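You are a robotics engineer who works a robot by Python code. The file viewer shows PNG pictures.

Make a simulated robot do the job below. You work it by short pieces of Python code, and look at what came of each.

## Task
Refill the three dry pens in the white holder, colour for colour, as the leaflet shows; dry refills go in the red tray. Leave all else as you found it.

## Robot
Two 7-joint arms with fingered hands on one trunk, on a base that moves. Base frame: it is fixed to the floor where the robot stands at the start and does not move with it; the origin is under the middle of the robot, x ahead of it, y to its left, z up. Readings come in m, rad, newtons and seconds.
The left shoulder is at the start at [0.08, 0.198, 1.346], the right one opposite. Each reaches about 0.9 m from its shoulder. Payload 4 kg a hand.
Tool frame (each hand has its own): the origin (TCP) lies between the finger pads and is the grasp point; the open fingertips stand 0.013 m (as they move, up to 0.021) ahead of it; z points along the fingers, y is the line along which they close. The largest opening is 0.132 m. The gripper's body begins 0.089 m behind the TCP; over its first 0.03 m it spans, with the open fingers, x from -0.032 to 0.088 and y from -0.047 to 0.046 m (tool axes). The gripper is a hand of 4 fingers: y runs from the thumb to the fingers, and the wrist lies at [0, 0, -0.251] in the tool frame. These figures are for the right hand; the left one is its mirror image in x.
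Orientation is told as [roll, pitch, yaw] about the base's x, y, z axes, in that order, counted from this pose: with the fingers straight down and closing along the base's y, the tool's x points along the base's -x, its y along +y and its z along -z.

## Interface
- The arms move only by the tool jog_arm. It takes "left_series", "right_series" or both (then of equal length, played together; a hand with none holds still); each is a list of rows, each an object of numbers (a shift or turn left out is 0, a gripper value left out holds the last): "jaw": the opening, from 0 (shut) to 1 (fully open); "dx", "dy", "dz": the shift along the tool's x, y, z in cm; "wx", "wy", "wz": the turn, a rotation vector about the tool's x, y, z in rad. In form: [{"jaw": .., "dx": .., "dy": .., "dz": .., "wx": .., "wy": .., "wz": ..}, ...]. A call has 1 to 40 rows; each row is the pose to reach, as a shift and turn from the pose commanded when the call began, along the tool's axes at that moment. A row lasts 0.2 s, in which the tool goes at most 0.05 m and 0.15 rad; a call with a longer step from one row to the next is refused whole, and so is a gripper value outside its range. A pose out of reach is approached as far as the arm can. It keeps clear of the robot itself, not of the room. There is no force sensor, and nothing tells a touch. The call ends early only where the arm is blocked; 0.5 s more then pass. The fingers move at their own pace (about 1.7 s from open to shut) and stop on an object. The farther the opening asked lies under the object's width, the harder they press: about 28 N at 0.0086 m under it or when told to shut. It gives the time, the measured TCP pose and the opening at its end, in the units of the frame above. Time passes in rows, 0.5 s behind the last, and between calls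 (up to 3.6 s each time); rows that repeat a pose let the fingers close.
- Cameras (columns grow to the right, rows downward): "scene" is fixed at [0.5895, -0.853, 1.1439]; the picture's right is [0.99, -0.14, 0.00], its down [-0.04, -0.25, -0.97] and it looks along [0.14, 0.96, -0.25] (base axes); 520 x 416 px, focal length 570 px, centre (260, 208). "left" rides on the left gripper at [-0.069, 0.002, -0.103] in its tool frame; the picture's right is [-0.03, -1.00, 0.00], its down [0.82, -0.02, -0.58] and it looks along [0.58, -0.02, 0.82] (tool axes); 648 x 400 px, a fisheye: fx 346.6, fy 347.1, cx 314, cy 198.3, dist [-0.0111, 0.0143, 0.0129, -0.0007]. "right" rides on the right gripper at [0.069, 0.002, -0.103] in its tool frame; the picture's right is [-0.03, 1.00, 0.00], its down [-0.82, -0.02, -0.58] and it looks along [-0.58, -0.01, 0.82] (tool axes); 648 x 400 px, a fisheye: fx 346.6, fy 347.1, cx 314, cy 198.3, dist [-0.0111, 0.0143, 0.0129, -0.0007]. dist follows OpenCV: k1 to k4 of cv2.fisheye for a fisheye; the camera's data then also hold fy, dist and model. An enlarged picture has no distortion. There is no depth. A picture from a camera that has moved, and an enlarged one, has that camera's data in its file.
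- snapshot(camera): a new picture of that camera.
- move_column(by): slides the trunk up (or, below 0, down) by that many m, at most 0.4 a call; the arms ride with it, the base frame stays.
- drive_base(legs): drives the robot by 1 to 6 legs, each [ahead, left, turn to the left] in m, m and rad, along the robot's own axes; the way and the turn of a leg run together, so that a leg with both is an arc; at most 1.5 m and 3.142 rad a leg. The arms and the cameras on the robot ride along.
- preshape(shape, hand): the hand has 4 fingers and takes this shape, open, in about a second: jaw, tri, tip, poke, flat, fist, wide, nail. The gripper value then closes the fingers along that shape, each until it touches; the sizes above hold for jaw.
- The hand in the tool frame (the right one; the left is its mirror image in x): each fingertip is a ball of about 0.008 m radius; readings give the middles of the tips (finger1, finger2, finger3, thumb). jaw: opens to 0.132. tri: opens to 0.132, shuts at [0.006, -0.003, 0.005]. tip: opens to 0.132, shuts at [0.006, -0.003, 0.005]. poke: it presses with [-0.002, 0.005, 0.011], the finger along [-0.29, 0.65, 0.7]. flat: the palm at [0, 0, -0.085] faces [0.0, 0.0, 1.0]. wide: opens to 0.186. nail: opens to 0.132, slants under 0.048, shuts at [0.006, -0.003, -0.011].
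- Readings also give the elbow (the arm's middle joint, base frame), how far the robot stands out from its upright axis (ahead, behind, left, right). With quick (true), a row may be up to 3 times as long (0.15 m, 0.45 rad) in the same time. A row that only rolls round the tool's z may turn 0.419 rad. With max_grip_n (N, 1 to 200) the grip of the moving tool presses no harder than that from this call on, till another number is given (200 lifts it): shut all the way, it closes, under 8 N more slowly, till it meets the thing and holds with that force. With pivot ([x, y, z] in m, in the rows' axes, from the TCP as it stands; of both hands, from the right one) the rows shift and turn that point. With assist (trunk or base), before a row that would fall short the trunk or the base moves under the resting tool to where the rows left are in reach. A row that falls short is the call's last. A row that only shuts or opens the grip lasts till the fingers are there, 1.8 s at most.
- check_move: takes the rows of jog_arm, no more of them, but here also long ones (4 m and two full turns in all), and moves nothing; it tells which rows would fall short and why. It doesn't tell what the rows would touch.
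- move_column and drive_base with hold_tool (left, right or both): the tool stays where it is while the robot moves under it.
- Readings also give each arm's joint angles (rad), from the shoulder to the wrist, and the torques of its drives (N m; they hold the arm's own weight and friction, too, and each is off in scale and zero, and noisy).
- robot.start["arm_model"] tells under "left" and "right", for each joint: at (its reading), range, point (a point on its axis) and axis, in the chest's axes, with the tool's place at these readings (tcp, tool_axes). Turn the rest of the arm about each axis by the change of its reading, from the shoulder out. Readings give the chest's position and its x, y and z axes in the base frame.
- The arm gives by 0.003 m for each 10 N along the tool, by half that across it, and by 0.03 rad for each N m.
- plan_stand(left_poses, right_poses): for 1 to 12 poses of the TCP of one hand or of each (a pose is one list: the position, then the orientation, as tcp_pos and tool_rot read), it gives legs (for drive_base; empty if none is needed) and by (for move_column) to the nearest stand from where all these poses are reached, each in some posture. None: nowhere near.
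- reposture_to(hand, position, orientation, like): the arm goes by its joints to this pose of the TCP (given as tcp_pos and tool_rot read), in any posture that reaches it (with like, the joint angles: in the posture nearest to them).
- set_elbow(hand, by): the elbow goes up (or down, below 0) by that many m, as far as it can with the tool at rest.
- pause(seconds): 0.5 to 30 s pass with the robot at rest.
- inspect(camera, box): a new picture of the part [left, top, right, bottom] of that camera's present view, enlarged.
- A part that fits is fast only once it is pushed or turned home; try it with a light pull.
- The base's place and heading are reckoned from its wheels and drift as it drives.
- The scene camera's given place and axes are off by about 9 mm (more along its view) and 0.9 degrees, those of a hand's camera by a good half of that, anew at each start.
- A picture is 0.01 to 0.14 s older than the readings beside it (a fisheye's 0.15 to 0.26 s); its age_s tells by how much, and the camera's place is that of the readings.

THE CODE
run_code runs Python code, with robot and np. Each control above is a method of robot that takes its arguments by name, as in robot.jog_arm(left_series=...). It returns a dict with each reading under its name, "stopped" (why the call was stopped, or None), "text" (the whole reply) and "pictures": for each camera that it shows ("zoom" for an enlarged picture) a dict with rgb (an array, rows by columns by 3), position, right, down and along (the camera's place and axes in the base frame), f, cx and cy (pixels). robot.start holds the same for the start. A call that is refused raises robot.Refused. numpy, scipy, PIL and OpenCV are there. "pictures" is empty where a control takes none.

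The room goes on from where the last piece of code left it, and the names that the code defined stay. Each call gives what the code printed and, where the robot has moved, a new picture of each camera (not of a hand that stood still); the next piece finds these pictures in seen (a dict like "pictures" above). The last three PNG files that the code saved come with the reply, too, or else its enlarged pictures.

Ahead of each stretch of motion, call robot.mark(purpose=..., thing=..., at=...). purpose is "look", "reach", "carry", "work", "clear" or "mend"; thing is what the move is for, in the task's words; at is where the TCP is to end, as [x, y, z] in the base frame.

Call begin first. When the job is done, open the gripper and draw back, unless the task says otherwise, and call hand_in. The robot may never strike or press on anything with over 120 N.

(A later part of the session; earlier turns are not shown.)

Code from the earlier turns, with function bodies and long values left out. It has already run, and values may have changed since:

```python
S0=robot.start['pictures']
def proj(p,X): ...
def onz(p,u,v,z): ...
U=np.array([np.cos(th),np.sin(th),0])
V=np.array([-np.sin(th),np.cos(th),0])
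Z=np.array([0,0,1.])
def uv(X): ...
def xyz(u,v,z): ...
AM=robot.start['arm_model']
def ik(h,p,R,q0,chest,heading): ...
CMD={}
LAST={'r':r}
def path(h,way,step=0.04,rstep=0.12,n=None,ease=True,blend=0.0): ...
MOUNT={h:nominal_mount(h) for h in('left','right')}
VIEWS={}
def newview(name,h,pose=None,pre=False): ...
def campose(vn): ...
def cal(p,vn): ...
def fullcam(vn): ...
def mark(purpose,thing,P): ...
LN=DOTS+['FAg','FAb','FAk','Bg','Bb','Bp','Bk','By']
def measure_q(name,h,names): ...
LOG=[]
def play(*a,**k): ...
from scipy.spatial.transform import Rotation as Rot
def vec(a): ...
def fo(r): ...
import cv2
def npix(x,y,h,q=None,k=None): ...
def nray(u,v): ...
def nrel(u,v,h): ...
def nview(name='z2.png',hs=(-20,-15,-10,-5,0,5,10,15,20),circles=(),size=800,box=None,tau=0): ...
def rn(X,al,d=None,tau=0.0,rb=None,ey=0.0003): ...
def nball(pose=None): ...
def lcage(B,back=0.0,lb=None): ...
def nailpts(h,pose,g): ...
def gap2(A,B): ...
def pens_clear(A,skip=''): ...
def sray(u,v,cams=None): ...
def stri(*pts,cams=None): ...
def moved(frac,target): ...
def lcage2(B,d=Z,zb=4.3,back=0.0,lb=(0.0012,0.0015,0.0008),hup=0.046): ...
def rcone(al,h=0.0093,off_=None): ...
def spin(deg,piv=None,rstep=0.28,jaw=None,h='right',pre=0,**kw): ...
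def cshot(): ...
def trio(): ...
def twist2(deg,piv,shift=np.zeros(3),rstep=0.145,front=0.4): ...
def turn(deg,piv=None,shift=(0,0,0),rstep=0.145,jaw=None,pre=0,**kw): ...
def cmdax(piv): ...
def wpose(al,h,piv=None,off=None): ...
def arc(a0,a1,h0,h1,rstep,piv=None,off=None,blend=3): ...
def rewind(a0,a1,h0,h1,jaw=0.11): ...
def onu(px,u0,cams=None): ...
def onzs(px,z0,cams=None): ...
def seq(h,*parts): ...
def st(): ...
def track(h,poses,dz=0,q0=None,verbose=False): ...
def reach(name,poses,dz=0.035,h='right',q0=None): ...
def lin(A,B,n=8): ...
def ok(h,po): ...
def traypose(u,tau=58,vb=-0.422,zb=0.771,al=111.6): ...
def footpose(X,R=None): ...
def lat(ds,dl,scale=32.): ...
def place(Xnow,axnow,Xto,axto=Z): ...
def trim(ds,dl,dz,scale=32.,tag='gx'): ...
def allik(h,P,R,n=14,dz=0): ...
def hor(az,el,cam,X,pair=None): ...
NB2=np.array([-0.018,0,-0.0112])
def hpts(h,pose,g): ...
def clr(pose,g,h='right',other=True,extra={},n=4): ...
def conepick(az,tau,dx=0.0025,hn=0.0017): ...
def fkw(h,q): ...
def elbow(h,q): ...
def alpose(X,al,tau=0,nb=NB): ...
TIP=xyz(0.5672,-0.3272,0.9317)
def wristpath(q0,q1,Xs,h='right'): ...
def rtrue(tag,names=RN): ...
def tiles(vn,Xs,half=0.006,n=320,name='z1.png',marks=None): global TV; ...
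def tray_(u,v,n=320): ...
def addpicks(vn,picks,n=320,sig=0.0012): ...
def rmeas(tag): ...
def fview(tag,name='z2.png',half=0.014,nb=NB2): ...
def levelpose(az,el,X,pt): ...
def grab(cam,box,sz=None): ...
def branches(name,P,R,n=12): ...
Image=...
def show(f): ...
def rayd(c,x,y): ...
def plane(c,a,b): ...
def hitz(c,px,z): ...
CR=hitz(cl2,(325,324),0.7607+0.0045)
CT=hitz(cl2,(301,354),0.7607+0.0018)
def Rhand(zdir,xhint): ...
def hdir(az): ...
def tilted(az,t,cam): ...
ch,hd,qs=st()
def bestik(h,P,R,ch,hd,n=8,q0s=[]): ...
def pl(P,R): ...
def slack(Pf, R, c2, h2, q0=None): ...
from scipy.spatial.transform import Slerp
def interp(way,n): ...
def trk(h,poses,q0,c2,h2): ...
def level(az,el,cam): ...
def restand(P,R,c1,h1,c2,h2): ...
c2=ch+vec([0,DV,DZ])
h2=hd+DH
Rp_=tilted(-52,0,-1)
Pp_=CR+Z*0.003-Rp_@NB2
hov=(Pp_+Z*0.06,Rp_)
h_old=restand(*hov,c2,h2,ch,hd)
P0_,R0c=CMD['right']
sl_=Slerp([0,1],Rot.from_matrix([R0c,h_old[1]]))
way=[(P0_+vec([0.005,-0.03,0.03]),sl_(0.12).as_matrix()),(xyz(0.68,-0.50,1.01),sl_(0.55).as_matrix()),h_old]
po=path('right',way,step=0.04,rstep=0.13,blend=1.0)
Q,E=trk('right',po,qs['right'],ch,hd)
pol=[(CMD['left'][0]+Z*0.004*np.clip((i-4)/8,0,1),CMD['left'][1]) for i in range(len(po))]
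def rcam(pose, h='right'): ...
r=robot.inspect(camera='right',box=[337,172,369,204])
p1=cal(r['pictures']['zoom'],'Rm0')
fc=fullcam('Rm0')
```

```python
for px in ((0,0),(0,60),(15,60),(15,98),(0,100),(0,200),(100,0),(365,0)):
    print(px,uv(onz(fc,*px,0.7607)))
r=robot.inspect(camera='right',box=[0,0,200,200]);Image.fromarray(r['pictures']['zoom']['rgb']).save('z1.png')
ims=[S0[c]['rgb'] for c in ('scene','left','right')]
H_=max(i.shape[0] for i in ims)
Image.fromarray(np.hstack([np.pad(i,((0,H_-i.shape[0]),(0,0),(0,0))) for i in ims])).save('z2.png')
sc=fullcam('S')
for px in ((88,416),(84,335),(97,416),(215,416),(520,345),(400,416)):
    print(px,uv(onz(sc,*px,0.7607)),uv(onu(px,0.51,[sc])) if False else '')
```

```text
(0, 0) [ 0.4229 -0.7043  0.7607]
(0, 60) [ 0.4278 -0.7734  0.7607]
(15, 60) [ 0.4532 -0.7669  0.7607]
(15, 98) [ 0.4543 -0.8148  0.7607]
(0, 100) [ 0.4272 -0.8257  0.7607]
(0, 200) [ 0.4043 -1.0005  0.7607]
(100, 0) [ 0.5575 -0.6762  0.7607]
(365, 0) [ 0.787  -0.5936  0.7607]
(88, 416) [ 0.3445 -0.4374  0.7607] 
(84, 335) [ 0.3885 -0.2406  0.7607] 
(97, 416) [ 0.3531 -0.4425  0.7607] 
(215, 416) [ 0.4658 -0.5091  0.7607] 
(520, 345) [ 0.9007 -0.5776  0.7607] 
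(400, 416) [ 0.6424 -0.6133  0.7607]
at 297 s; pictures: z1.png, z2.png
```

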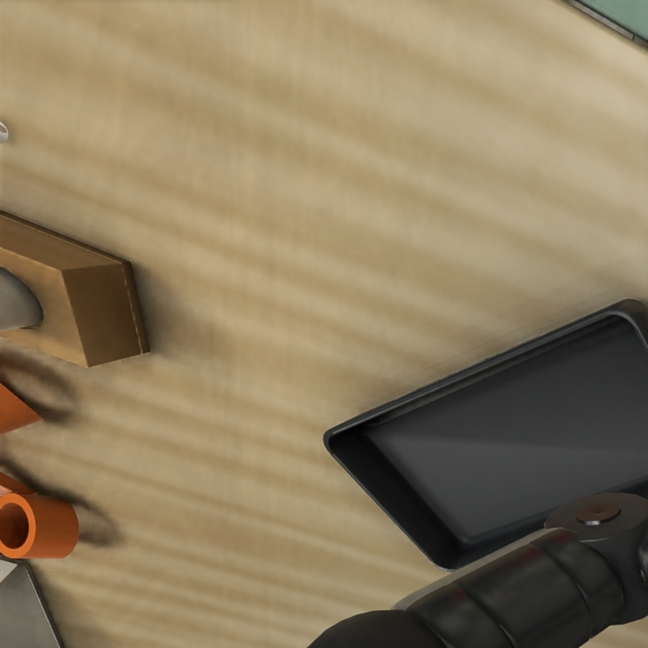

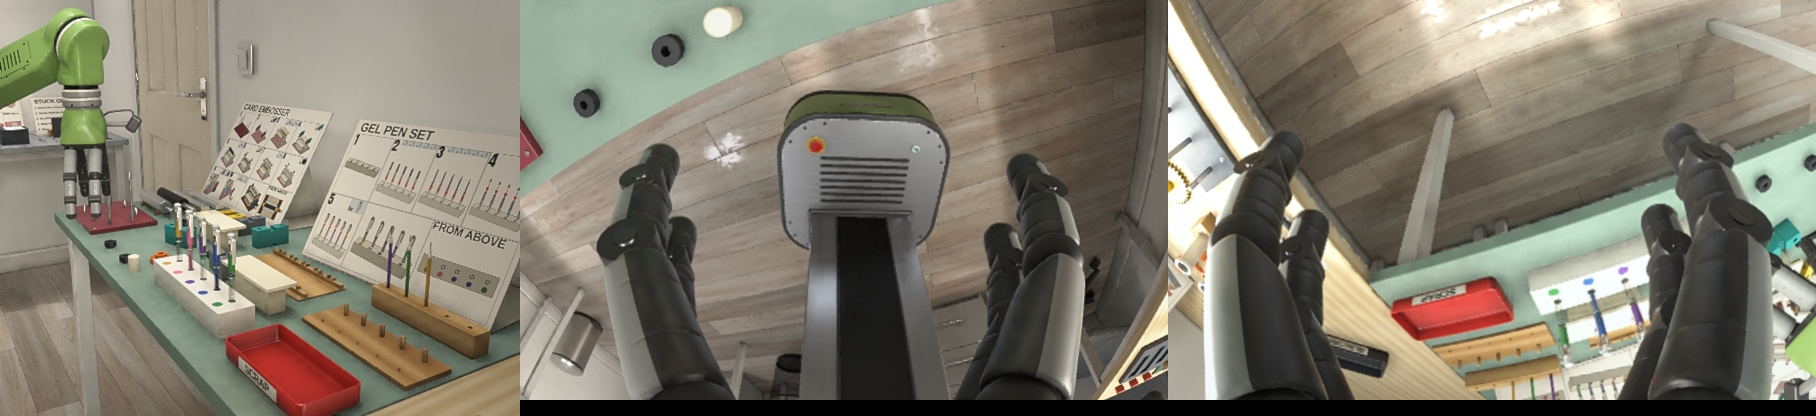

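```python
pl0,pr0=S0['left'],S0['right']
Image.fromarray(pl0['rgb']).resize((1944,1200),Image.LANCZOS).save('z1.png')
Image.fromarray(pr0['rgb']).resize((1944,1200),Image.LANCZOS).save('z2.png')
print('leg green R',uv(onz(pr0,1445-1168,110,0.0)),'leg green L',uv(onz(pr0,1712-1168,25,0.0)))
print('leg side',uv(onz(pl0,1122-520,213,0.0)))
```

```text
leg green R [ 0.5202 -0.5453  0.    ] leg green L [0.5389 0.4571 0.    ]
leg side [-0.7436 -1.1725  0.    ]
at 297 s; pictures: z1.png, z2.png
```

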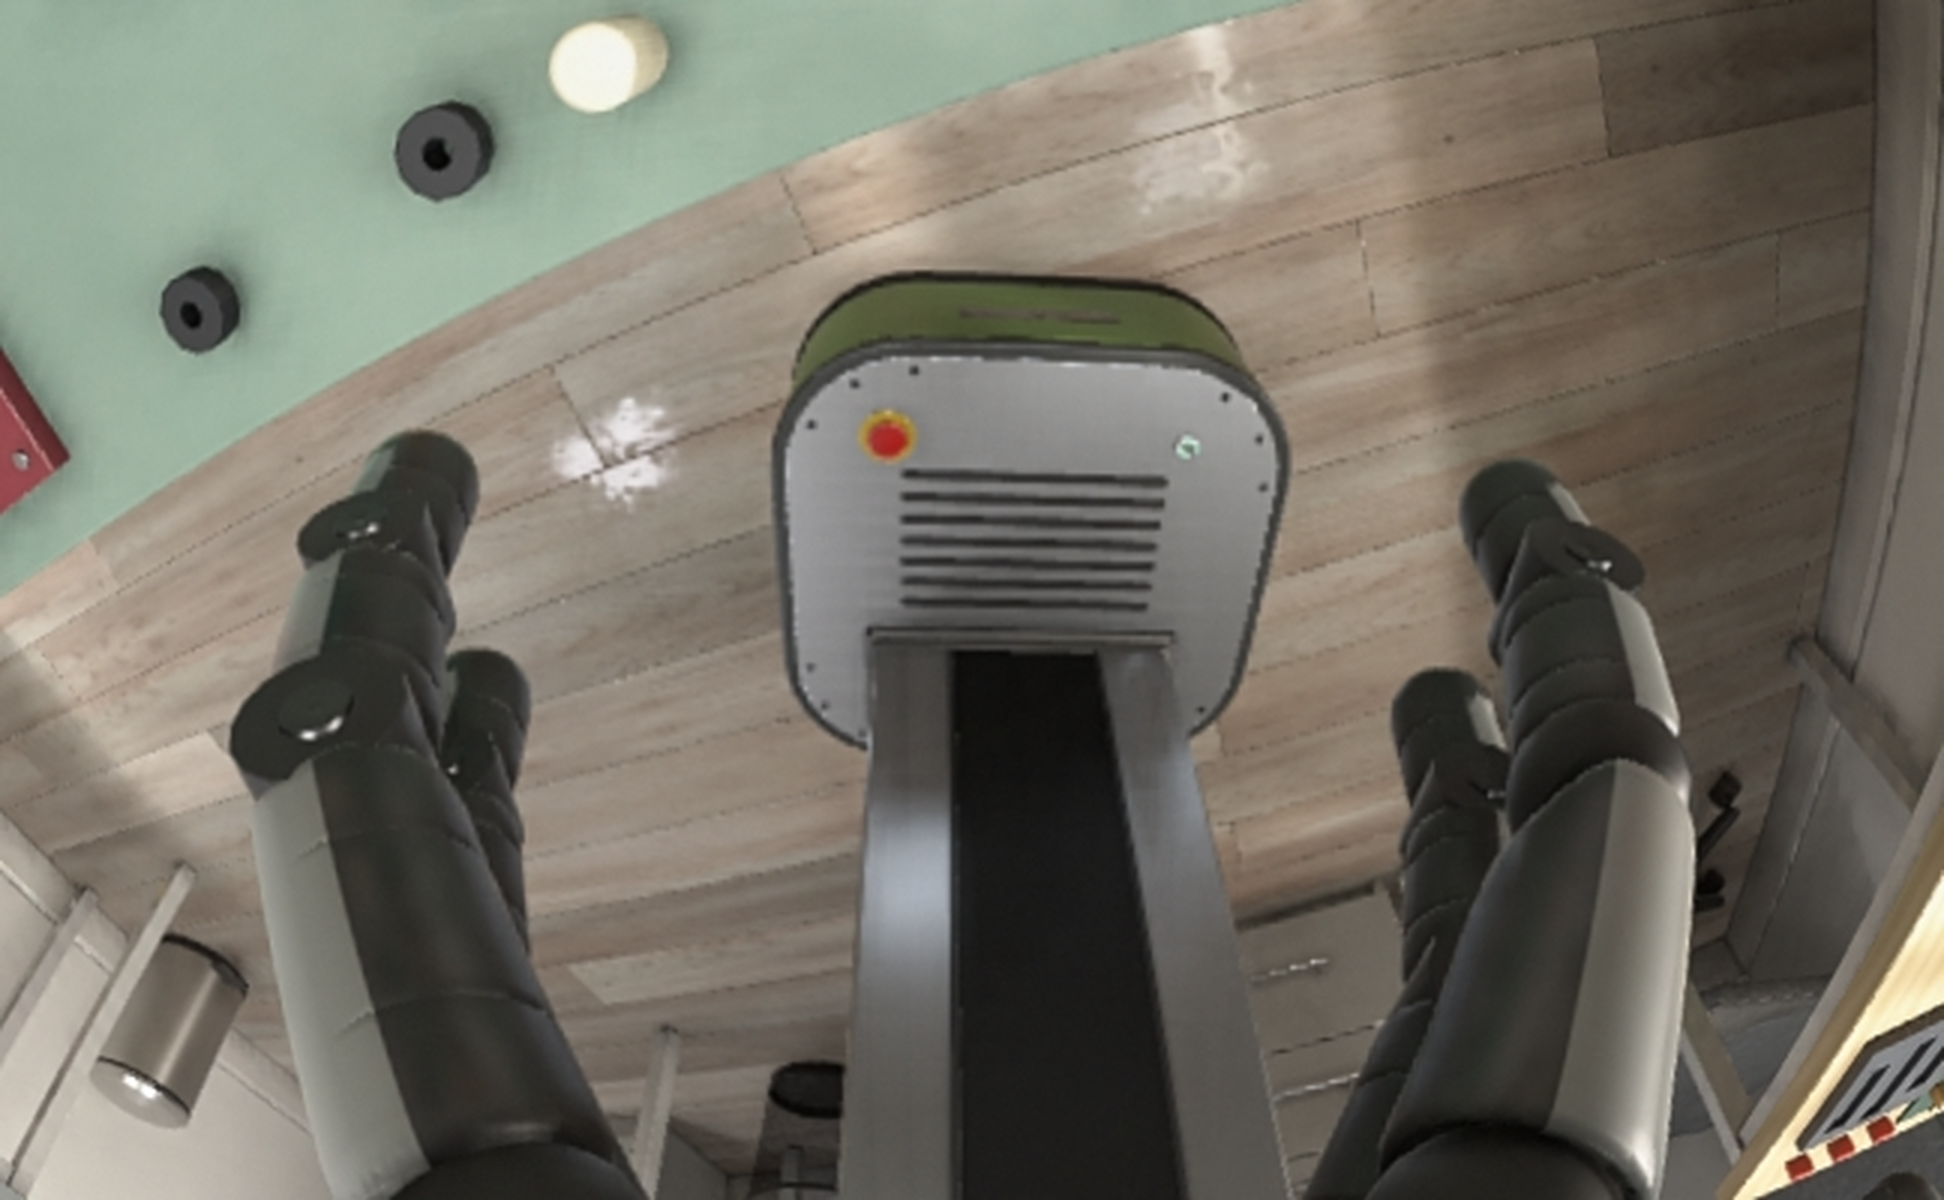

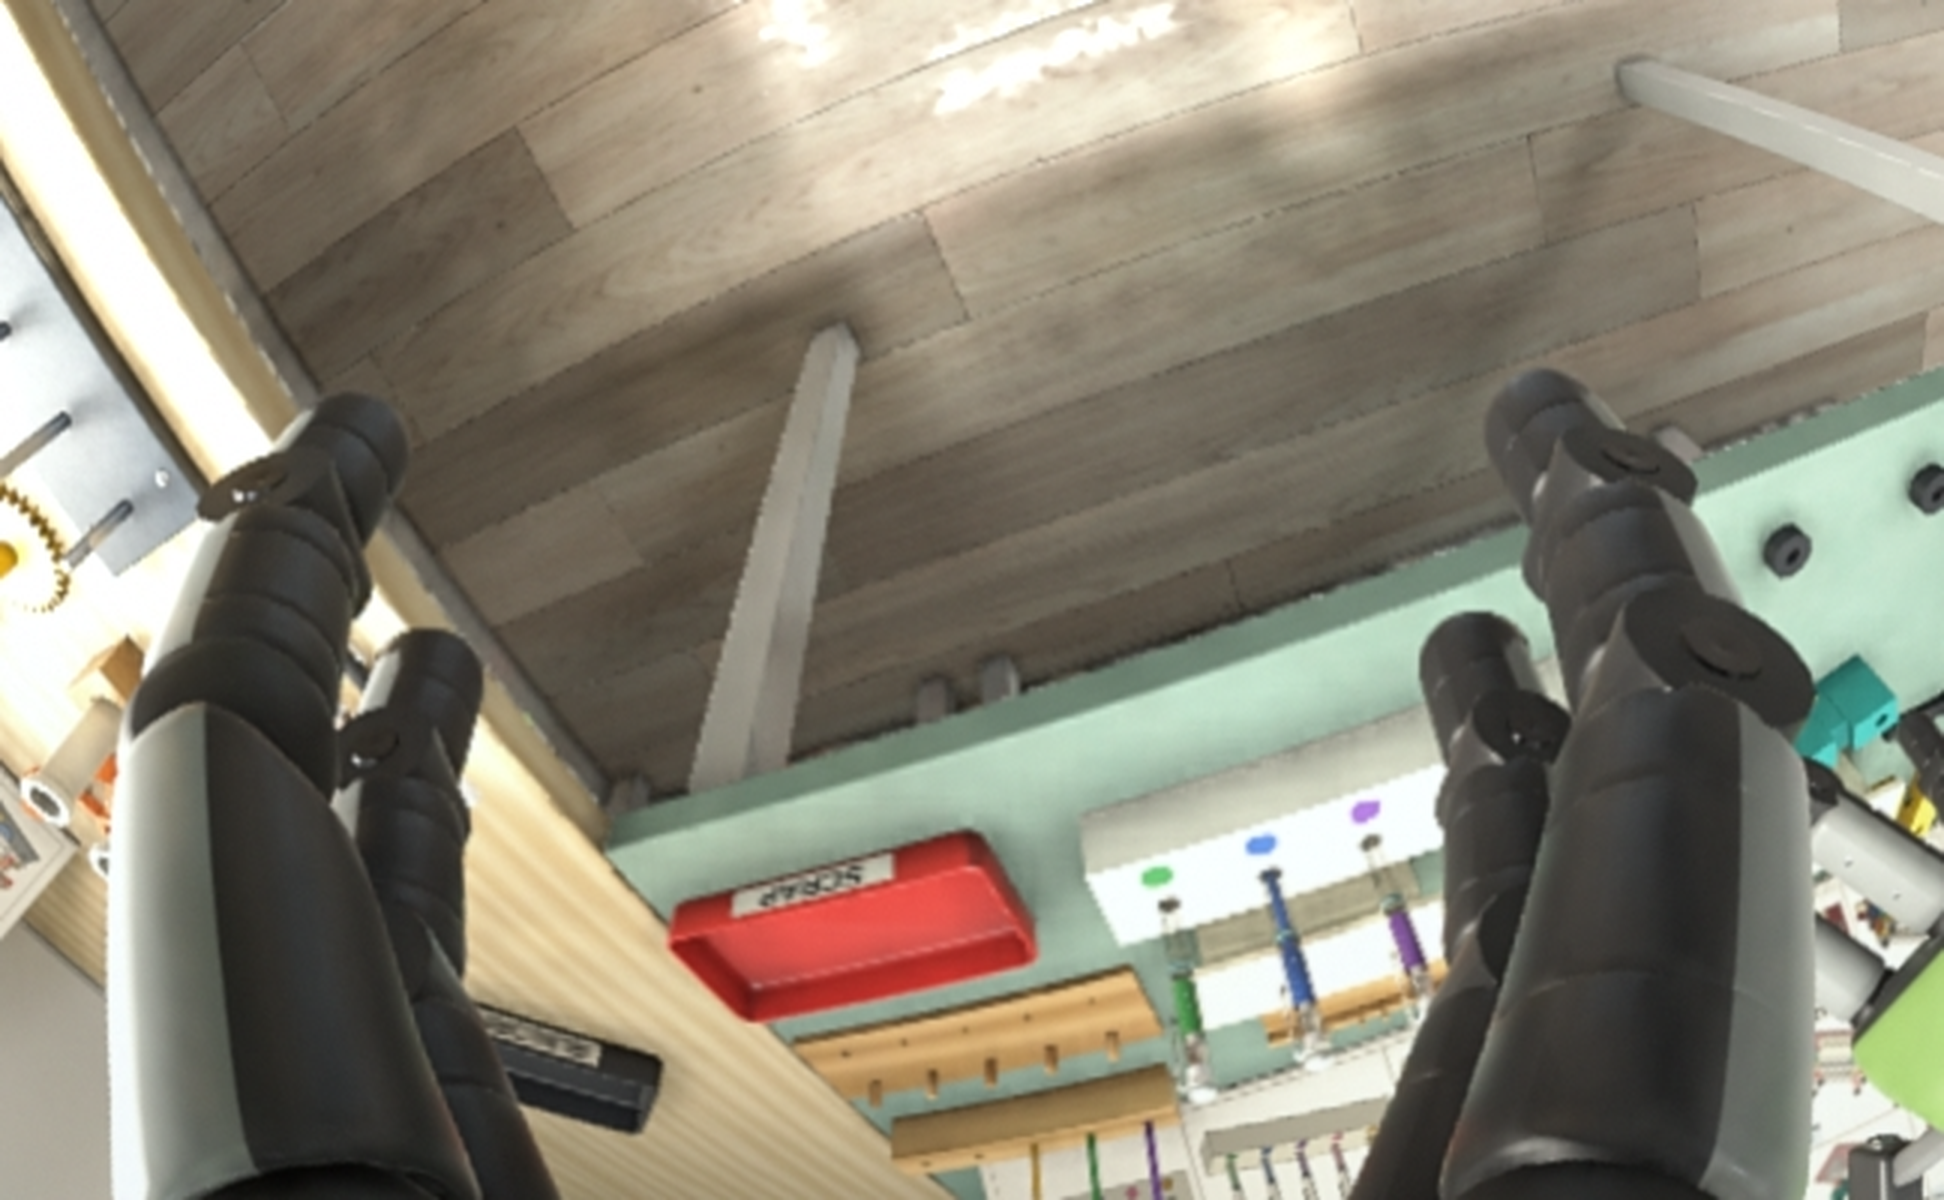

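```python
for zt in (0.2,0.25,0.3,0.35):
    print(zt,[np.round(onz(pl0,x/3,y/3,zt),3)[:2].tolist() for x,y in ((775,480),(1290,470),(1030,340),(872,645),(1170,648))])
CRn=onz(p1,335,355,0.7652);CTn=onz(p1,318,283,0.7625);print(uv(CRn),uv(CTn),np.degrees(np.arctan2((CRn-CTn)@V,(CRn-CTn)@U)))
ch,hd,qs=st()
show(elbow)
Rp_=tilted(-52,0,-1);Pp_=CR+Z*0.003-Rp_@NB2
def chain(h,q,c2,h2):
    m=AM[h];pts=[np.array(p_,float) for p_ in m['point']];ax=[np.array(a,float) for a in m['axis']]
    for i in range(7):
        Rr_=Rot.from_rotvec(ax[i]/np.linalg.norm(ax[i])*(q[i]-m['at'][i])).as_matrix()
        for j in range(i+1,7): pts[j]=pts[i]+Rr_@(pts[j]-pts[i]);ax[j]=Rr_@ax[j]
    Rz=Rot.from_euler('z',h2).as_matrix();return np.array([uv(c2+Rz@p_) for p_ in pts])
for dv,dh,dz in ((-0.14,12,-0.2),(-0.12,18,-0.2),(-0.16,6,-0.2),(-0.17,0,-0.22),(-0.1,25,-0.2)):
    c2=ch+vec([0,dv,dz]);h2=hd+np.radians(dh)
    sl,_=slack(Pp_,Rp_,c2,h2)
    Rl_=level(100,12,-1);Pl_=TIP+Z*0.006-Rl_@(NB2+np.array([0,0,0.0035]))
    po=[(Pp_+Z*0.05,Rp_),(Pp_,Rp_)]+interp([(Pp_+Z*0.05,Rp_),(Pl_+Z*0.01,Rl_)],8)
    Q2,E2=trk('right',po,qs['right'],c2,h2)
    Rz=Rot.from_euler('z',h2).as_matrix()
    col=[uv(c2+Rz@np.array([x,-0.18,0]))[1] for x in (-0.05,-0.22)]
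    cc=uv(c2+Rz@np.array([0.145,-0.145,0]))[:2]
    print((dv,dh,dz),'slack',round(sl*1000),'err',E2.max().round(4),'col v',np.round(col,3),'leg gap',round(np.linalg.norm(cc-np.array([0.503,-0.53]))-0.13,3))
    print('  q end',Q2[-1].round(2),'min j6',Q2[:,5].min().round(2),'elbow pts',chain('right',Q2[-1],c2,h2)[2:5].round(2).tolist())
    ql,el=ik('left',*CMD['left'],qs['left'],c2,h2);print('  left',ql.round(2),el,chain('left',ql,c2,h2)[2:5].round(2).tolist())
```

```text
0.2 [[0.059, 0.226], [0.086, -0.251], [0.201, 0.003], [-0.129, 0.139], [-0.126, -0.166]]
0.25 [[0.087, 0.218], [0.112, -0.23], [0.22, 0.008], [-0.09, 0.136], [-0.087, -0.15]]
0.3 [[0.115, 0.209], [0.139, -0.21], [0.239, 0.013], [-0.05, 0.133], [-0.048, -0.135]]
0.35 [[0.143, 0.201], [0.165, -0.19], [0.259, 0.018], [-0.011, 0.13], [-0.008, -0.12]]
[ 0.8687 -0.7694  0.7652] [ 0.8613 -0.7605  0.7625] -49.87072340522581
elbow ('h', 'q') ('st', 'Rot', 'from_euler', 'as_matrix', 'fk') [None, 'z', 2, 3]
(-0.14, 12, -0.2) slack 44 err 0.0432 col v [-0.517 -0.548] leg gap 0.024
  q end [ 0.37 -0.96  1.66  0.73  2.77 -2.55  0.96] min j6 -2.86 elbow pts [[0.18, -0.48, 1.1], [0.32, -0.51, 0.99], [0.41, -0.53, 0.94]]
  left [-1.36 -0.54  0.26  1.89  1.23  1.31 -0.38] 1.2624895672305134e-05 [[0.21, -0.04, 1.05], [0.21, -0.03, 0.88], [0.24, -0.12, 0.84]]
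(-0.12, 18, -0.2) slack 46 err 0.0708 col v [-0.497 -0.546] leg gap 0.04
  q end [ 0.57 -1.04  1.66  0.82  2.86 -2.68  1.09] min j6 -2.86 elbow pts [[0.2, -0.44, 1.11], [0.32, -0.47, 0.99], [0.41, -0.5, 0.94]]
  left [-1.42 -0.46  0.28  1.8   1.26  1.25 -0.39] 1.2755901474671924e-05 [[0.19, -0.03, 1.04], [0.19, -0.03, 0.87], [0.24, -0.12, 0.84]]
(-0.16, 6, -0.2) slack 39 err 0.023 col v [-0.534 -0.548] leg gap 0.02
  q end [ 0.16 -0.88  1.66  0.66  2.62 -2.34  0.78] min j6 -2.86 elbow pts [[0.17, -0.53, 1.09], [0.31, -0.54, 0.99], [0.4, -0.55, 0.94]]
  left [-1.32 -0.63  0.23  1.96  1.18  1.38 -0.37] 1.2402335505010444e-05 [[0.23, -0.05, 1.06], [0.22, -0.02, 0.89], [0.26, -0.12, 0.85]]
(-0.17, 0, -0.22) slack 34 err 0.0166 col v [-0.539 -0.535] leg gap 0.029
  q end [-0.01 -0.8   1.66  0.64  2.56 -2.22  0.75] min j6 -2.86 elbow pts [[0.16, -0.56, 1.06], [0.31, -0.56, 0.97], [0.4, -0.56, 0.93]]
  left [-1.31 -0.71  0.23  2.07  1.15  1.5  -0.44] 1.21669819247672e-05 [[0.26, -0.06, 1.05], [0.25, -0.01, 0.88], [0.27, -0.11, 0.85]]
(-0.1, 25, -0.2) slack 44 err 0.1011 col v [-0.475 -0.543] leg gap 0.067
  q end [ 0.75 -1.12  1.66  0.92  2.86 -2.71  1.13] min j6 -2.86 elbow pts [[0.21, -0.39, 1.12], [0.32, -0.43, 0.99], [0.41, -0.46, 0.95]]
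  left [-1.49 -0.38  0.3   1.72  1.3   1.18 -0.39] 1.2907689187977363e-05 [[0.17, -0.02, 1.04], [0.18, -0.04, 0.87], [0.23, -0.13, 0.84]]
at 297 s; pictures: none, as the robot has not moved
```

```python
c2=ch+vec([0,-0.21,-0.2]);c3=ch+vec([0,-0.21,-0.03])
print(slack(Pp_,Rp_,c2,hd)[0])
Q2,E2=trk('right',[(Pp_+Z*0.05,Rp_),(Pp_,Rp_),(Pp_+Z*0.03,Rp_)],qs['right'],c2,hd);print(Q2.round(2),E2.max())
Q3,E3=trk('right',interp([(Pp_+Z*0.2,Rp_),(Pl_+Z*0.01,Rl_)],8),Q2[-1],c3,hd);print(Q3.round(2),E3.max())
measure_q('Lm0','left',LN);print(uv(VIEWS['Lm0']['fit'][0]))
before=dict(LOG[-1])
mark('mend','green pen cone on the side table',Pp_)
r=robot.drive_base(legs=[[0.003,-0.21,0.0]],hold_tool='both');LAST['r']=r;LOG.append({x:v for x,v in r.items() if x not in('pictures','text')})
print(r['stopped'],r['time'],r['robot x, y, heading'],r['chest position'])
for h in ('left','right'): print(h,(uv(np.array(r[h+'_tcp_pos']))-uv(np.array(before[h+'_tcp_pos'])))*1000,r[h+'_joint angles'],r[h+'_finger_gap'])
```

```text
0.038195633169616494
[[ 0.23  0.87  0.27  0.59  0.74 -2.14 -0.18]
 [ 0.23  0.92  0.13  0.55  0.63 -1.94 -0.29]
 [ 0.23  0.88  0.22  0.57  0.7  -2.06 -0.22]] 5.611397113596378e-06
[[ 0.23  0.72  0.46  0.49  1.01 -2.28 -0.02]
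 [ 0.24  0.57  0.7   0.35  1.28 -2.4   0.14]
 [ 0.23  0.42  0.9   0.21  1.52 -2.45  0.25]
 [ 0.22  0.27  1.06  0.1   1.72 -2.46  0.32]
 [ 0.19  0.1   1.18  0.04  1.91 -2.43  0.34]
 [ 0.13 -0.06  1.23  0.04  2.08 -2.38  0.34]
 [ 0.03 -0.2   1.24  0.04  2.26 -2.28  0.27]
 [-0.13 -0.27  1.17  0.03  2.46 -2.18  0.15]] 6.836885291776367e-06
[ 0.5768 -0.328   0.8498]
None 302.0 [0.3227, -0.2938, 0.351] [0.3291, -0.2907, 1.3904]
left [-2.6775  6.5461 -1.6   ] [-1.187, -0.394, -0.035, 1.33, 0.871, 1.468, 0.307] 0.0056
right [-3.1774  6.0987  0.    ] [0.103, 0.234, 0.737, 0.911, 0.902, -2.393, 0.326] 0.0184
at 302 s; pictures: scene, right, left, 3660_zoom.png, 3661_zoom.png, 3662_zoom.png
```

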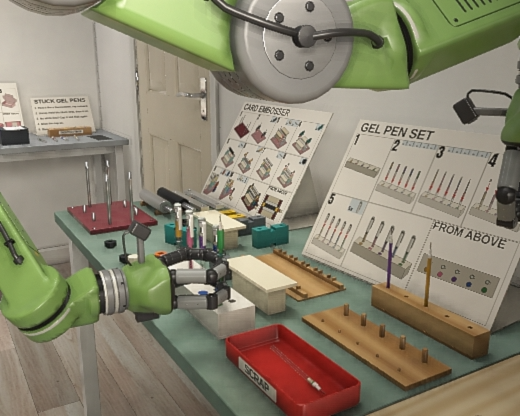

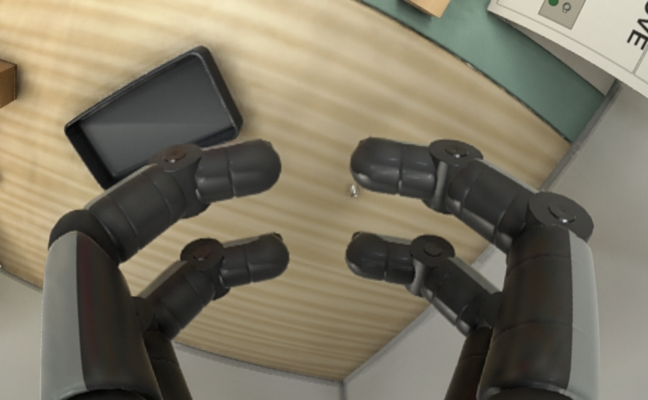

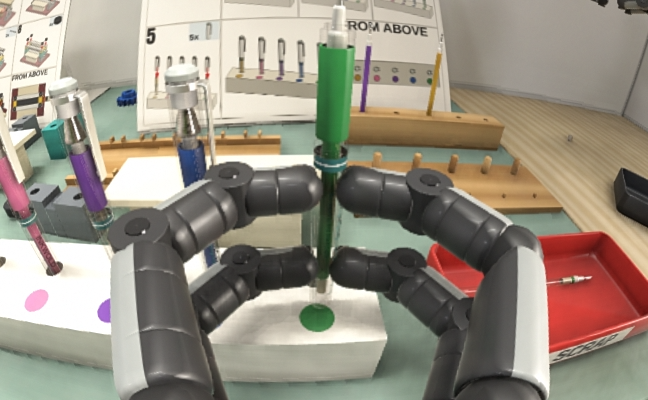

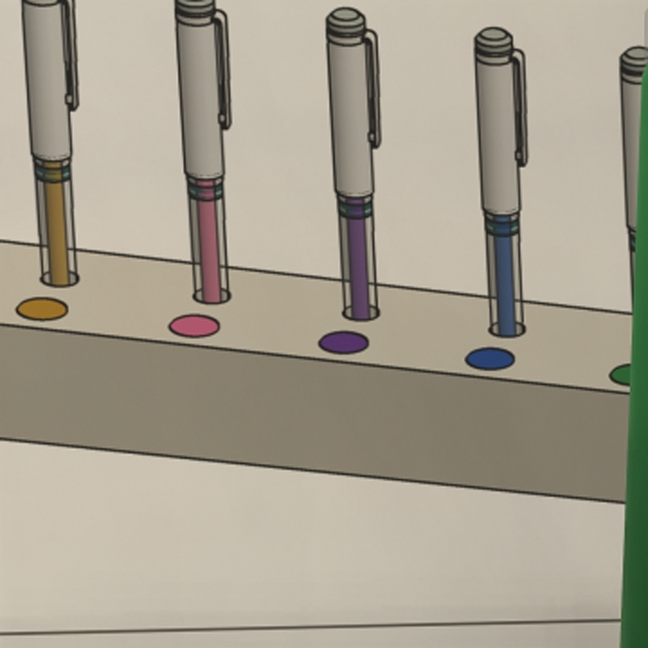

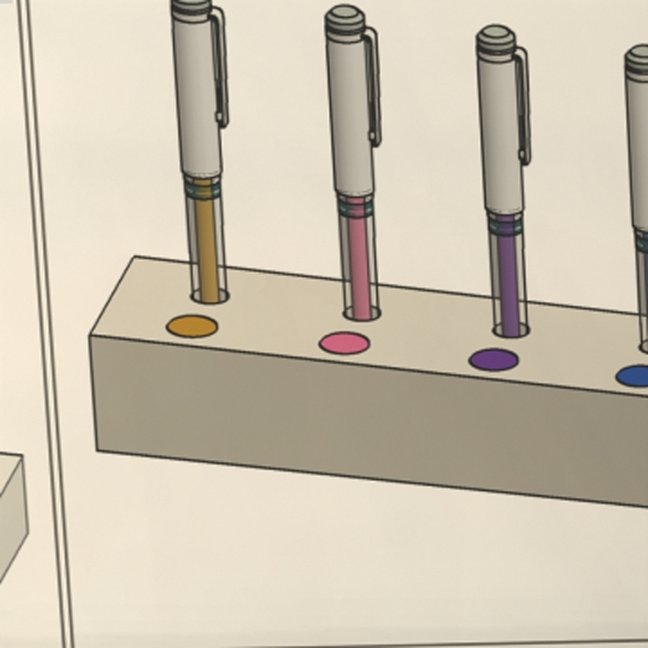

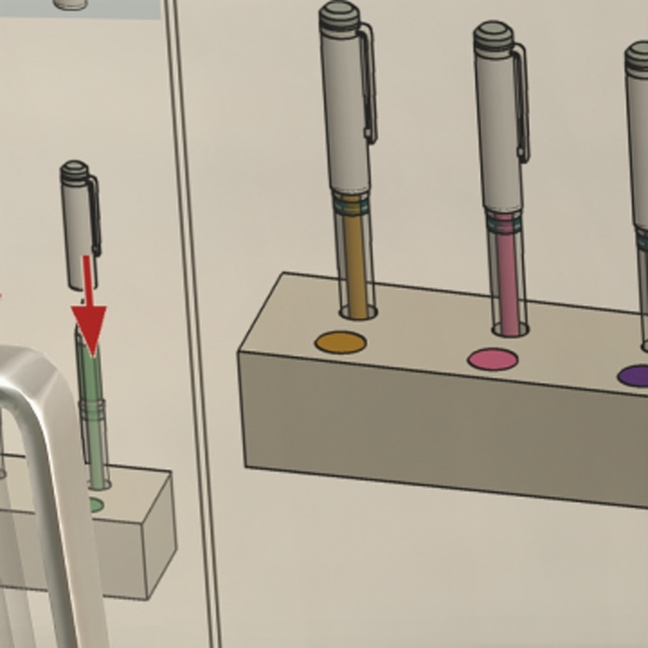

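```python
def tiny(): Image.new('RGB',(8,8)).save('z0.png')
def cview_(tag,h='right'):
    newview(tag,h,CMD[h]);VIEWS[tag]['use']=False
def logr(r):
    LAST['r']=r;LOG.append({x:v for x,v in r.items() if x not in('pictures','text')})
measure_q('Lm1','left',LN);print('left true',uv(VIEWS['Lm1']['fit'][0]))
CRa=(CR+CRn)/2
Rp_=tilted(-51,0,-1);Pp_=CRa+Z*0.003-Rp_@NB2
po=path('right',[(Pp_+Z*0.25,Rp_)],step=0.04)
print(ok('right',po))
r=play(right=po)
b=dict(LOG[-1])
r=robot.move_column(by=-0.2,hold_tool='left');logr(r)
print(r['stopped'],r['time'],r['chest position'])
for h in ('left','right'): print(h,uv(np.array(r[h+'_tcp_pos'])),(uv(np.array(r[h+'_tcp_pos']))-uv(np.array(b[h+'_tcp_pos'])))*1000,r[h+'_joint angles'],r[h+'_finger_gap'],r[h+'_tool_rot'])
tiny()
```

```text
left true [ 0.5761 -0.3261  0.8504]
every row is in reach
right t 303.5 uvz [ 0.8538 -0.751   1.0101] err mm(uvz) [-5.2  2.7  3.1] rot err [-0.001 -0.005 -0.003] gap 0.0184
  tips [[0.0177, 0.0182, -0.0109], [-0.0178, 0.0175, -0.0111], [-0.0183, -0.0178, -0.0108], [0.0181, -0.0184, -0.0111]] 
  q [0.241, 0.831, 0.332, 0.59, 0.759, -2.175, -0.183] chest [0.3309, -0.2919, 1.3904]
None 307.3 [0.3302, -0.2914, 1.1938]
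left [ 0.5735 -0.3217  0.8492] [-0.1491  0.1666  0.4   ] [-1.19, -0.761, 0.133, 2.103, 1.147, 1.354, -0.264] 0.0056 [-1.367, -1.557, 1.672]
right [ 0.8534 -0.75    0.8115] [  -0.4492    1.0384 -198.6   ] [0.239, 0.84, 0.291, 0.628, 0.761, -2.178, -0.178] 0.0184 [0.004, -0.008, -0.519]
at 307 s; pictures: scene, right, z0.png
```

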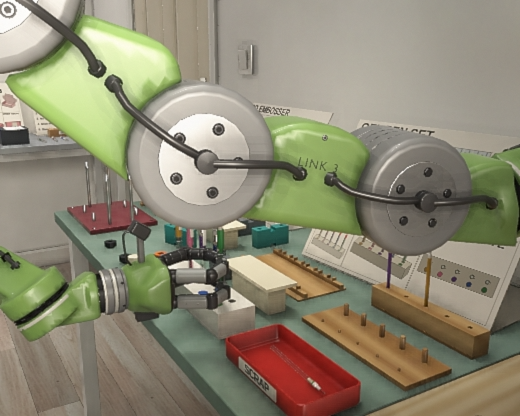

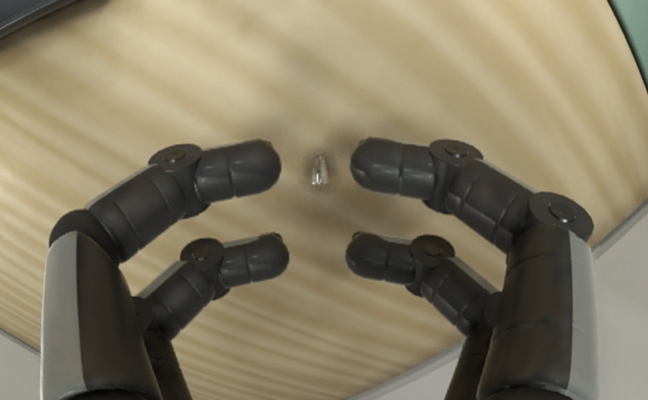

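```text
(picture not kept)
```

```python
CMD['right']=(CMD['right'][0]-Z*0.2,CMD['right'][1])
def tcam(box,h='right'):
    "enlarged picture with the camera given in the tool frame"
    p=dict(robot.inspect(camera=h,box=box)['pictures']['zoom']);t,Rm_=MOUNT[h]
    p.update(position=np.array(t),right=Rm_[:,0],down=Rm_[:,1],along=Rm_[:,2]);return p
def tz(p,px,z):
    o,d=rayd(p,*px);return o+d*(z-o[2])/d[2]
def conemodel(p,rim,ax,img=None,col=(255,255,0)):
    img=p['rgb'].copy() if img is None else img
    ax=ax/np.linalg.norm(ax);a=np.cross(ax,[0,1.,0] if abs(ax[1])<0.9 else [1.,0,0]);a/=np.linalg.norm(a);b=np.cross(ax,a)
    for hh,rr in ((0,0.00465),(0.0127,0.0018)):
        for t in np.linspace(0,2*np.pi,36,endpoint=False):
            q=proj(p,rim+ax*hh+rr*(a*np.cos(t)+b*np.sin(t)));cv2.circle(img,(int(round(q[0])),int(round(q[1]))),1,col,-1)
    return img
pA=tcam([295,147,345,197]);Image.fromarray(pA['rgb']).save('z1.png');PA_=CMD['right']
print(uv(CMD['right'][0]))
```

```text
[ 0.859  -0.7537  0.807 ]
at 307 s; pictures: z1.png
```

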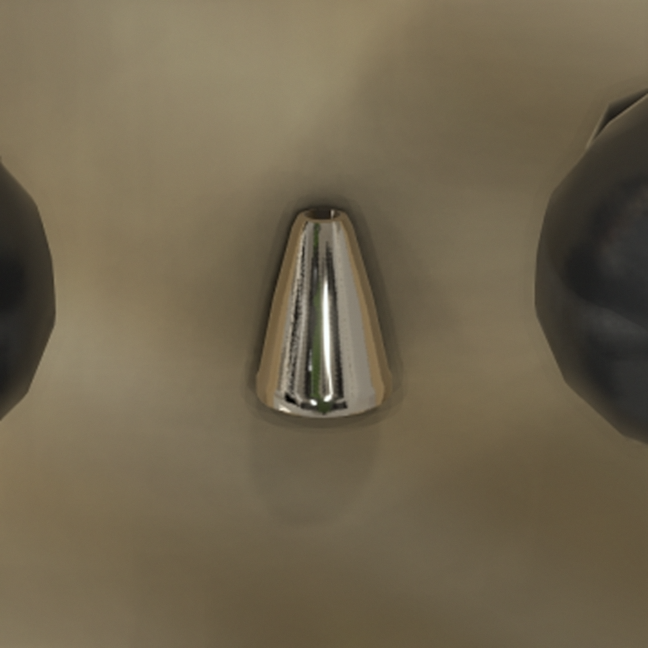

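```python
for zt in (0.046,0.0485,0.051):   # table in the tool frame
    a=tz(pA,(257,397),zt-0.0045);b=tz(pA,(391,393),zt-0.0045);t=tz(pA,(321,216),zt-0.0018);c=(a+b)/2
    print(zt,'rim',(c*1000).round(1),'dia',round(np.linalg.norm(a-b)*1000,2),'tip',(t*1000).round(1),'len',round(np.linalg.norm(t-c)*1000,2),'yaw',round(np.degrees(np.arctan2((t-c)[1],(t-c)[0])),1))
zt=0.0485;c=tz(pA,(324,395),zt-0.0045);t=tz(pA,(321,216),zt-0.0018)
Image.fromarray(conemodel(pA,c,t-c)).save('z1.png')
print(LOG[-1]['right_fingertips'])
```

```text
0.046 rim [-21.    1.5  41.5] dia 9.17 tip [-8.7  1.4 44.2] len 12.65 yaw -0.2
0.0485 rim [-22.6   1.5  44. ] dia 9.34 tip [-10.    1.5  46.7] len 12.89 yaw -0.2
0.051 rim [-24.2   1.5  46.5] dia 9.5 tip [-11.4   1.5  49.2] len 13.14 yaw -0.2
[[0.0177, 0.0182, -0.0109], [-0.0178, 0.0175, -0.0111], [-0.0183, -0.0178, -0.0108], [0.0181, -0.0184, -0.0111]]
at 307 s; pictures: z1.png
```

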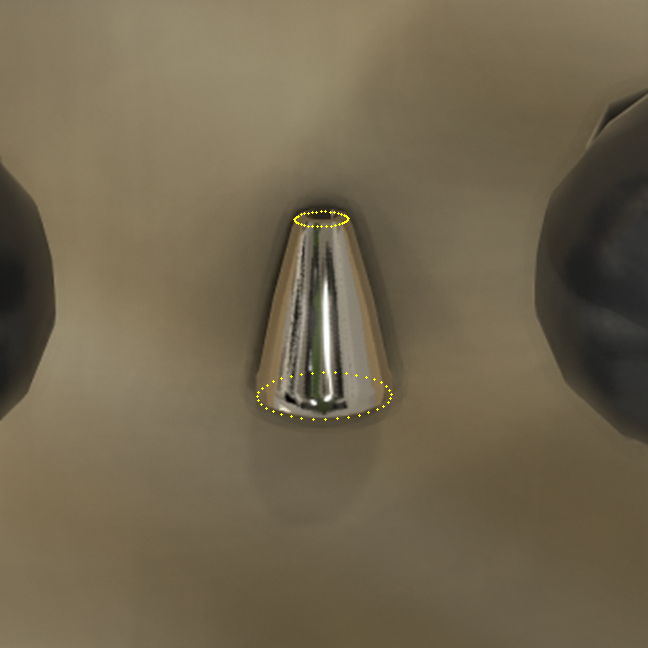

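```python
def tmove(h,d,n=None,step=0.02,rv=None,**kw):
    P_,R_=CMD[h];R2=R_ if rv is None else R_@Rot.from_rotvec(rv).as_matrix()
    po=path(h,[(P_+R_@np.array(d)/1000,R2)],step=step,n=n)
    return play(**{h:po+[po[-1]]},**kw)
mark('reach','green pen cone',Pp_)
r=tmove('right',[-3.4,1.5,44])
pB=tcam([280,215,350,285]);PB_=CMD['right'];Image.fromarray(pB['rgb']).save('z1.png')
```

```text
right t 308.8 uvz [ 0.8567 -0.7539  0.7688] err mm(uvz) [-5.7  1.5  5.8] rot err [-0.    -0.009 -0.006] gap 0.0184
  tips [[0.0177, 0.0182, -0.0109], [-0.0178, 0.0175, -0.0111], [-0.0183, -0.0178, -0.0108], [0.0181, -0.0184, -0.0111]] 
  q [0.244, 0.918, 0.138, 0.564, 0.644, -1.969, -0.3] chest [0.3302, -0.2914, 1.1937]
at 309 s; pictures: scene, right, z1.png
```

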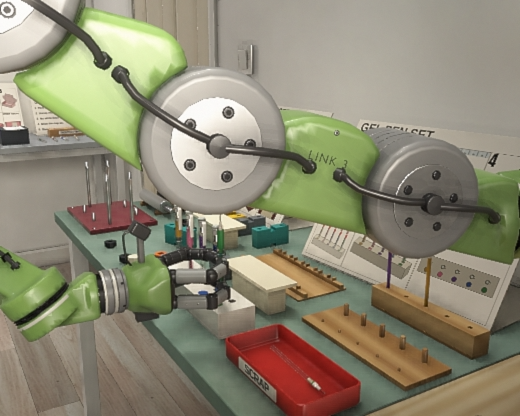

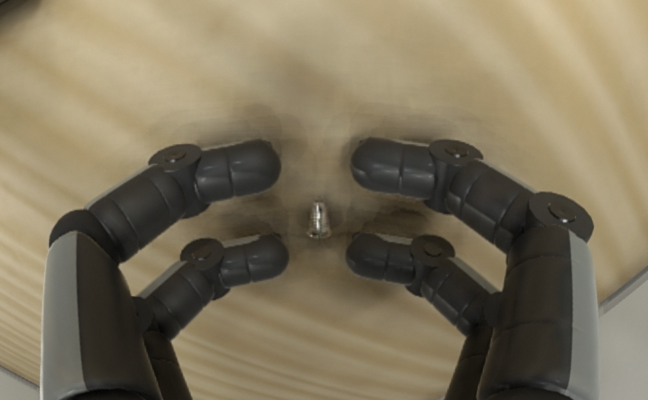

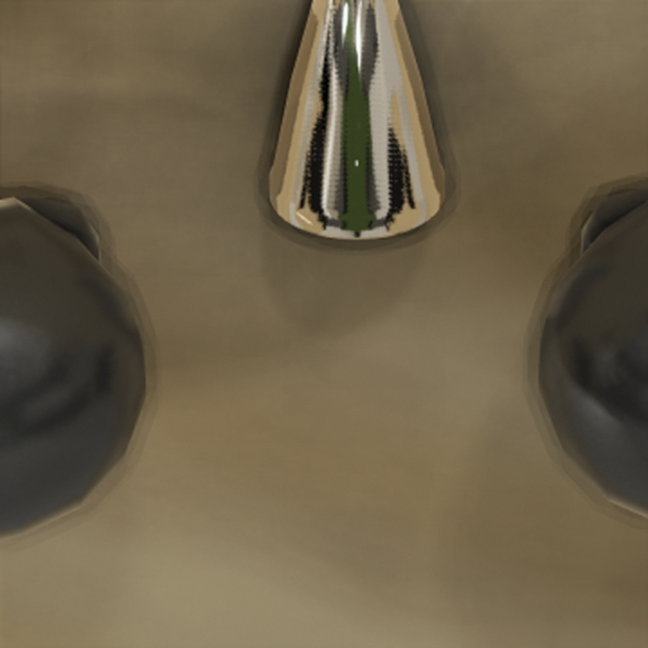

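```python
last=None
for e in LOG:
    if 'right_fingertips' not in e: continue
    t=np.array(e['right_fingertips'])*1000
    key=(round(t[0,1]-t[3,1],0),round(t[1,1]-t[2,1],0))
    if key!=last and min(key)<32:
        print(e['time'],e['right_shape'],'near',round(t[0,1]-t[3,1],1),'far',round(t[1,1]-t[2,1],1),'z',t[:,2].round(1).tolist(),'gap',e['right_finger_gap'],uv(np.array(e['right_tcp_pos'])).round(3))
    last=key
tiny()
```

```text
56.2 tip near 16.1 far 11.3 z [5.0, 3.5, 3.2, 4.9] gap 0.0 [ 0.571 -0.336  0.892]
59.6 tip near 8.1 far 11.3 z [4.2, 3.5, 3.2, 2.7] gap 0.0 [ 0.606 -0.329  0.892]
61.4 tip near 30.7 far 31.0 z [5.4, 5.5, 5.4, 4.5] gap 0.0148 [ 0.602 -0.328  0.922]
71.0 tip near 15.1 far 9.6 z [4.6, 4.3, 4.2, 3.9] gap 0.0006 [ 0.583 -0.34   0.892]
71.5 tip near 15.6 far 9.8 z [4.6, 4.3, 3.7, 4.5] gap 0.001 [ 0.583 -0.34   0.892]
73.2 tip near 12.0 far 9.8 z [4.3, 4.3, 3.7, 4.1] gap 0.0004 [ 0.583 -0.339  0.895]
77.5 tip near 23.1 far 13.5 z [6.9, 4.9, 5.6, 6.1] gap 0.0017 [ 0.58  -0.34   0.882]
78.0 tip near 20.4 far 8.9 z [4.9, 4.1, 3.9, 4.8] gap 0.0022 [ 0.58  -0.341  0.882]
85.4 tip near 4.9 far 8.9 z [3.8, 4.1, 3.9, -1.0] gap 0.0006 [ 0.584 -0.342  0.892]
85.9 tip near 3.8 far 8.9 z [3.8, 4.1, 3.9, -0.2] gap 0.0004 [ 0.583 -0.341  0.891]
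93.2 tip near 32.3 far 30.1 z [5.5, 5.0, 5.4, 4.8] gap 0.0165 [ 0.568 -0.334  0.891]
95.2 tip near 13.9 far 9.4 z [3.8, 4.3, 4.2, 3.9] gap 0.0023 [ 0.569 -0.334  0.891]
96.8 tip near 5.1 far 9.4 z [4.0, 4.3, 4.2, 0.7] gap 0.0008 [ 0.576 -0.341  0.893]
104.0 nail near 24.6 far 25.0 z [-11.4, -10.8, -11.3, -11.2] gap 0.0091 [ 0.569 -0.332  0.926]
105.9 nail near 25.5 far 29.7 z [-11.4, -10.5, -10.7, -11.2] gap 0.0105 [ 0.572 -0.335  0.877]
107.9 nail near 19.7 far 10.7 z [-10.4, -12.2, -11.8, -11.0] gap 0.0004 [ 0.57  -0.335  0.878]
115.9 nail near 29.2 far 26.0 z [-11.2, -11.2, -10.7, -11.0] gap 0.0113 [ 0.571 -0.336  0.877]
117.5 nail near 31.2 far 29.4 z [-11.7, -10.4, -11.1, -11.0] gap 0.0145 [ 0.57  -0.336  0.868]
119.2 nail near 21.3 far 12.4 z [-10.2, -12.1, -11.5, -11.1] gap 0.003 [ 0.572 -0.337  0.866]
128.4 nail near 19.8 far 12.4 z [-11.1, -12.1, -11.5, -9.8] gap 0.002 [ 0.551 -0.338  0.903]
137.4 nail near 21.9 far 12.4 z [-9.4, -12.1, -11.5, -11.3] gap 0.0028 [ 0.551 -0.337  0.903]
146.0 nail near 20.0 far 12.4 z [-11.1, -12.1, -11.5, -9.9] gap 0.0018 [ 0.553 -0.343  0.896]
150.5 nail near 31.1 far 30.0 z [-10.6, -10.5, -11.3, -11.6] gap 0.0145 [ 0.554 -0.34   0.936]
152.2 nail near 27.2 far 26.1 z [-10.9, -11.2, -10.8, -11.0] gap 0.0113 [ 0.551 -0.344  0.91 ]
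154.0 nail near 17.8 far 9.7 z [-10.3, -13.1, -12.7, -10.6] gap 0.0002 [ 0.55  -0.344  0.913]
171.6 nail near 29.2 far 30.0 z [-10.7, -10.8, -11.0, -10.6] gap 0.0145 [ 0.551 -0.342  0.914]
173.6 nail near 18.1 far 10.2 z [-10.0, -13.1, -12.5, -10.2] gap 0.0 [ 0.551 -0.342  0.915]
186.8 nail near 29.5 far 29.9 z [-10.6, -10.9, -10.9, -9.5] gap 0.0138 [ 0.552 -0.345  0.916]
189.8 nail near 17.1 far 11.1 z [-10.1, -12.6, -12.8, -11.6] gap 0.0012 [ 0.555 -0.342  0.914]
190.5 nail near 18.5 far 9.5 z [-11.0, -12.6, -11.5, -11.2] gap 0.0001 [ 0.555 -0.342  0.914]
192.8 nail near 19.0 far 10.4 z [-11.0, -12.6, -13.6, -10.8] gap 0.0001 [ 0.555 -0.342  0.914]
200.1 nail near 18.0 far 10.4 z [-11.0, -12.6, -13.6, -10.7] gap 0.0001 [ 0.548 -0.337  0.917]
202.3 nail near 33.1 far 29.5 z [-11.1, -11.7, -10.1, -10.2] gap 0.0148 [ 0.546 -0.336  0.913]
207.9 nail near 19.8 far 12.0 z [-10.5, -11.8, -12.4, -11.5] gap 0.0023 [ 0.554 -0.336  0.912]
208.4 nail near 18.4 far 11.6 z [-10.5, -13.4, -13.2, -10.3] gap 0.0004 [ 0.552 -0.336  0.913]
217.3 nail near 11.0 far 10.7 z [-12.0, -11.9, -11.6, -12.4] gap 0.0 [ 0.686 -0.441  0.779]
222.6 nail near 30.1 far 31.2 z [-10.7, -11.1, -10.9, -10.2] gap 0.0135 [ 0.568 -0.308  0.914]
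224.4 nail near 14.8 far 12.3 z [-11.0, -11.0, -11.2, -10.9] gap 0.0 [ 0.566 -0.309  0.914]
225.4 nail near 13.8 far 12.3 z [-11.3, -11.0, -11.2, -10.6] gap 0.0 [ 0.568 -0.308  0.934]
231.7 nail near 13.0 far 12.3 z [-10.8, -11.0, -11.2, -10.6] gap 0.0 [ 0.59  -0.502  0.85 ]
238.3 nail near 30.4 far 30.5 z [-10.6, -10.7, -11.2, -10.7] gap 0.015 [ 0.842 -0.425  0.894]
242.4 nail near 15.4 far 12.0 z [-10.8, -12.4, -11.9, -11.0] gap 0.0 [ 0.842 -0.426  0.869]
251.7 nail near 15.5 far 11.9 z [-10.0, -10.7, -10.8, -10.6] gap 0.0 [ 0.582 -0.319  1.022]
263.2 nail near 28.8 far 27.4 z [-11.5, -11.2, -11.1, -10.3] gap 0.0125 [ 0.582 -0.318  0.92 ]
263.7 nail near 28.3 far 27.4 z [-11.5, -11.2, -11.1, -10.9] gap 0.0128 [ 0.582 -0.318  0.92 ]
264.9 nail near 14.3 far 13.1 z [-12.1, -12.5, -12.1, -12.1] gap 0.0003 [ 0.582 -0.317  0.919]
268.3 nail near 28.7 far 28.3 z [-11.0, -10.5, -11.2, -11.4] gap 0.0117 [ 0.582 -0.318  0.916]
268.8 nail near 27.6 far 30.5 z [-11.0, -10.5, -10.5, -10.3] gap 0.0121 [ 0.582 -0.318  0.916]
275.1 nail near 26.6 far 24.8 z [-10.6, -10.6, -11.3, -10.1] gap 0.0094 [ 0.659 -0.403  0.774]
280.3 nail near 13.3 far 19.9 z [-12.4, -10.8, -10.4, -11.8] gap 0.0011 [ 0.656 -0.406  0.761]
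280.9 nail near 13.3 far 18.4 z [-12.4, -10.8, -11.2, -11.8] gap 0.0011 [ 0.656 -0.406  0.761]
291.0 nail near 11.6 far 12.1 z [-11.9, -12.1, -12.7, -12.2] gap 0.0001 [ 0.568 -0.327  0.972]
at 309 s; pictures: z0.png
```

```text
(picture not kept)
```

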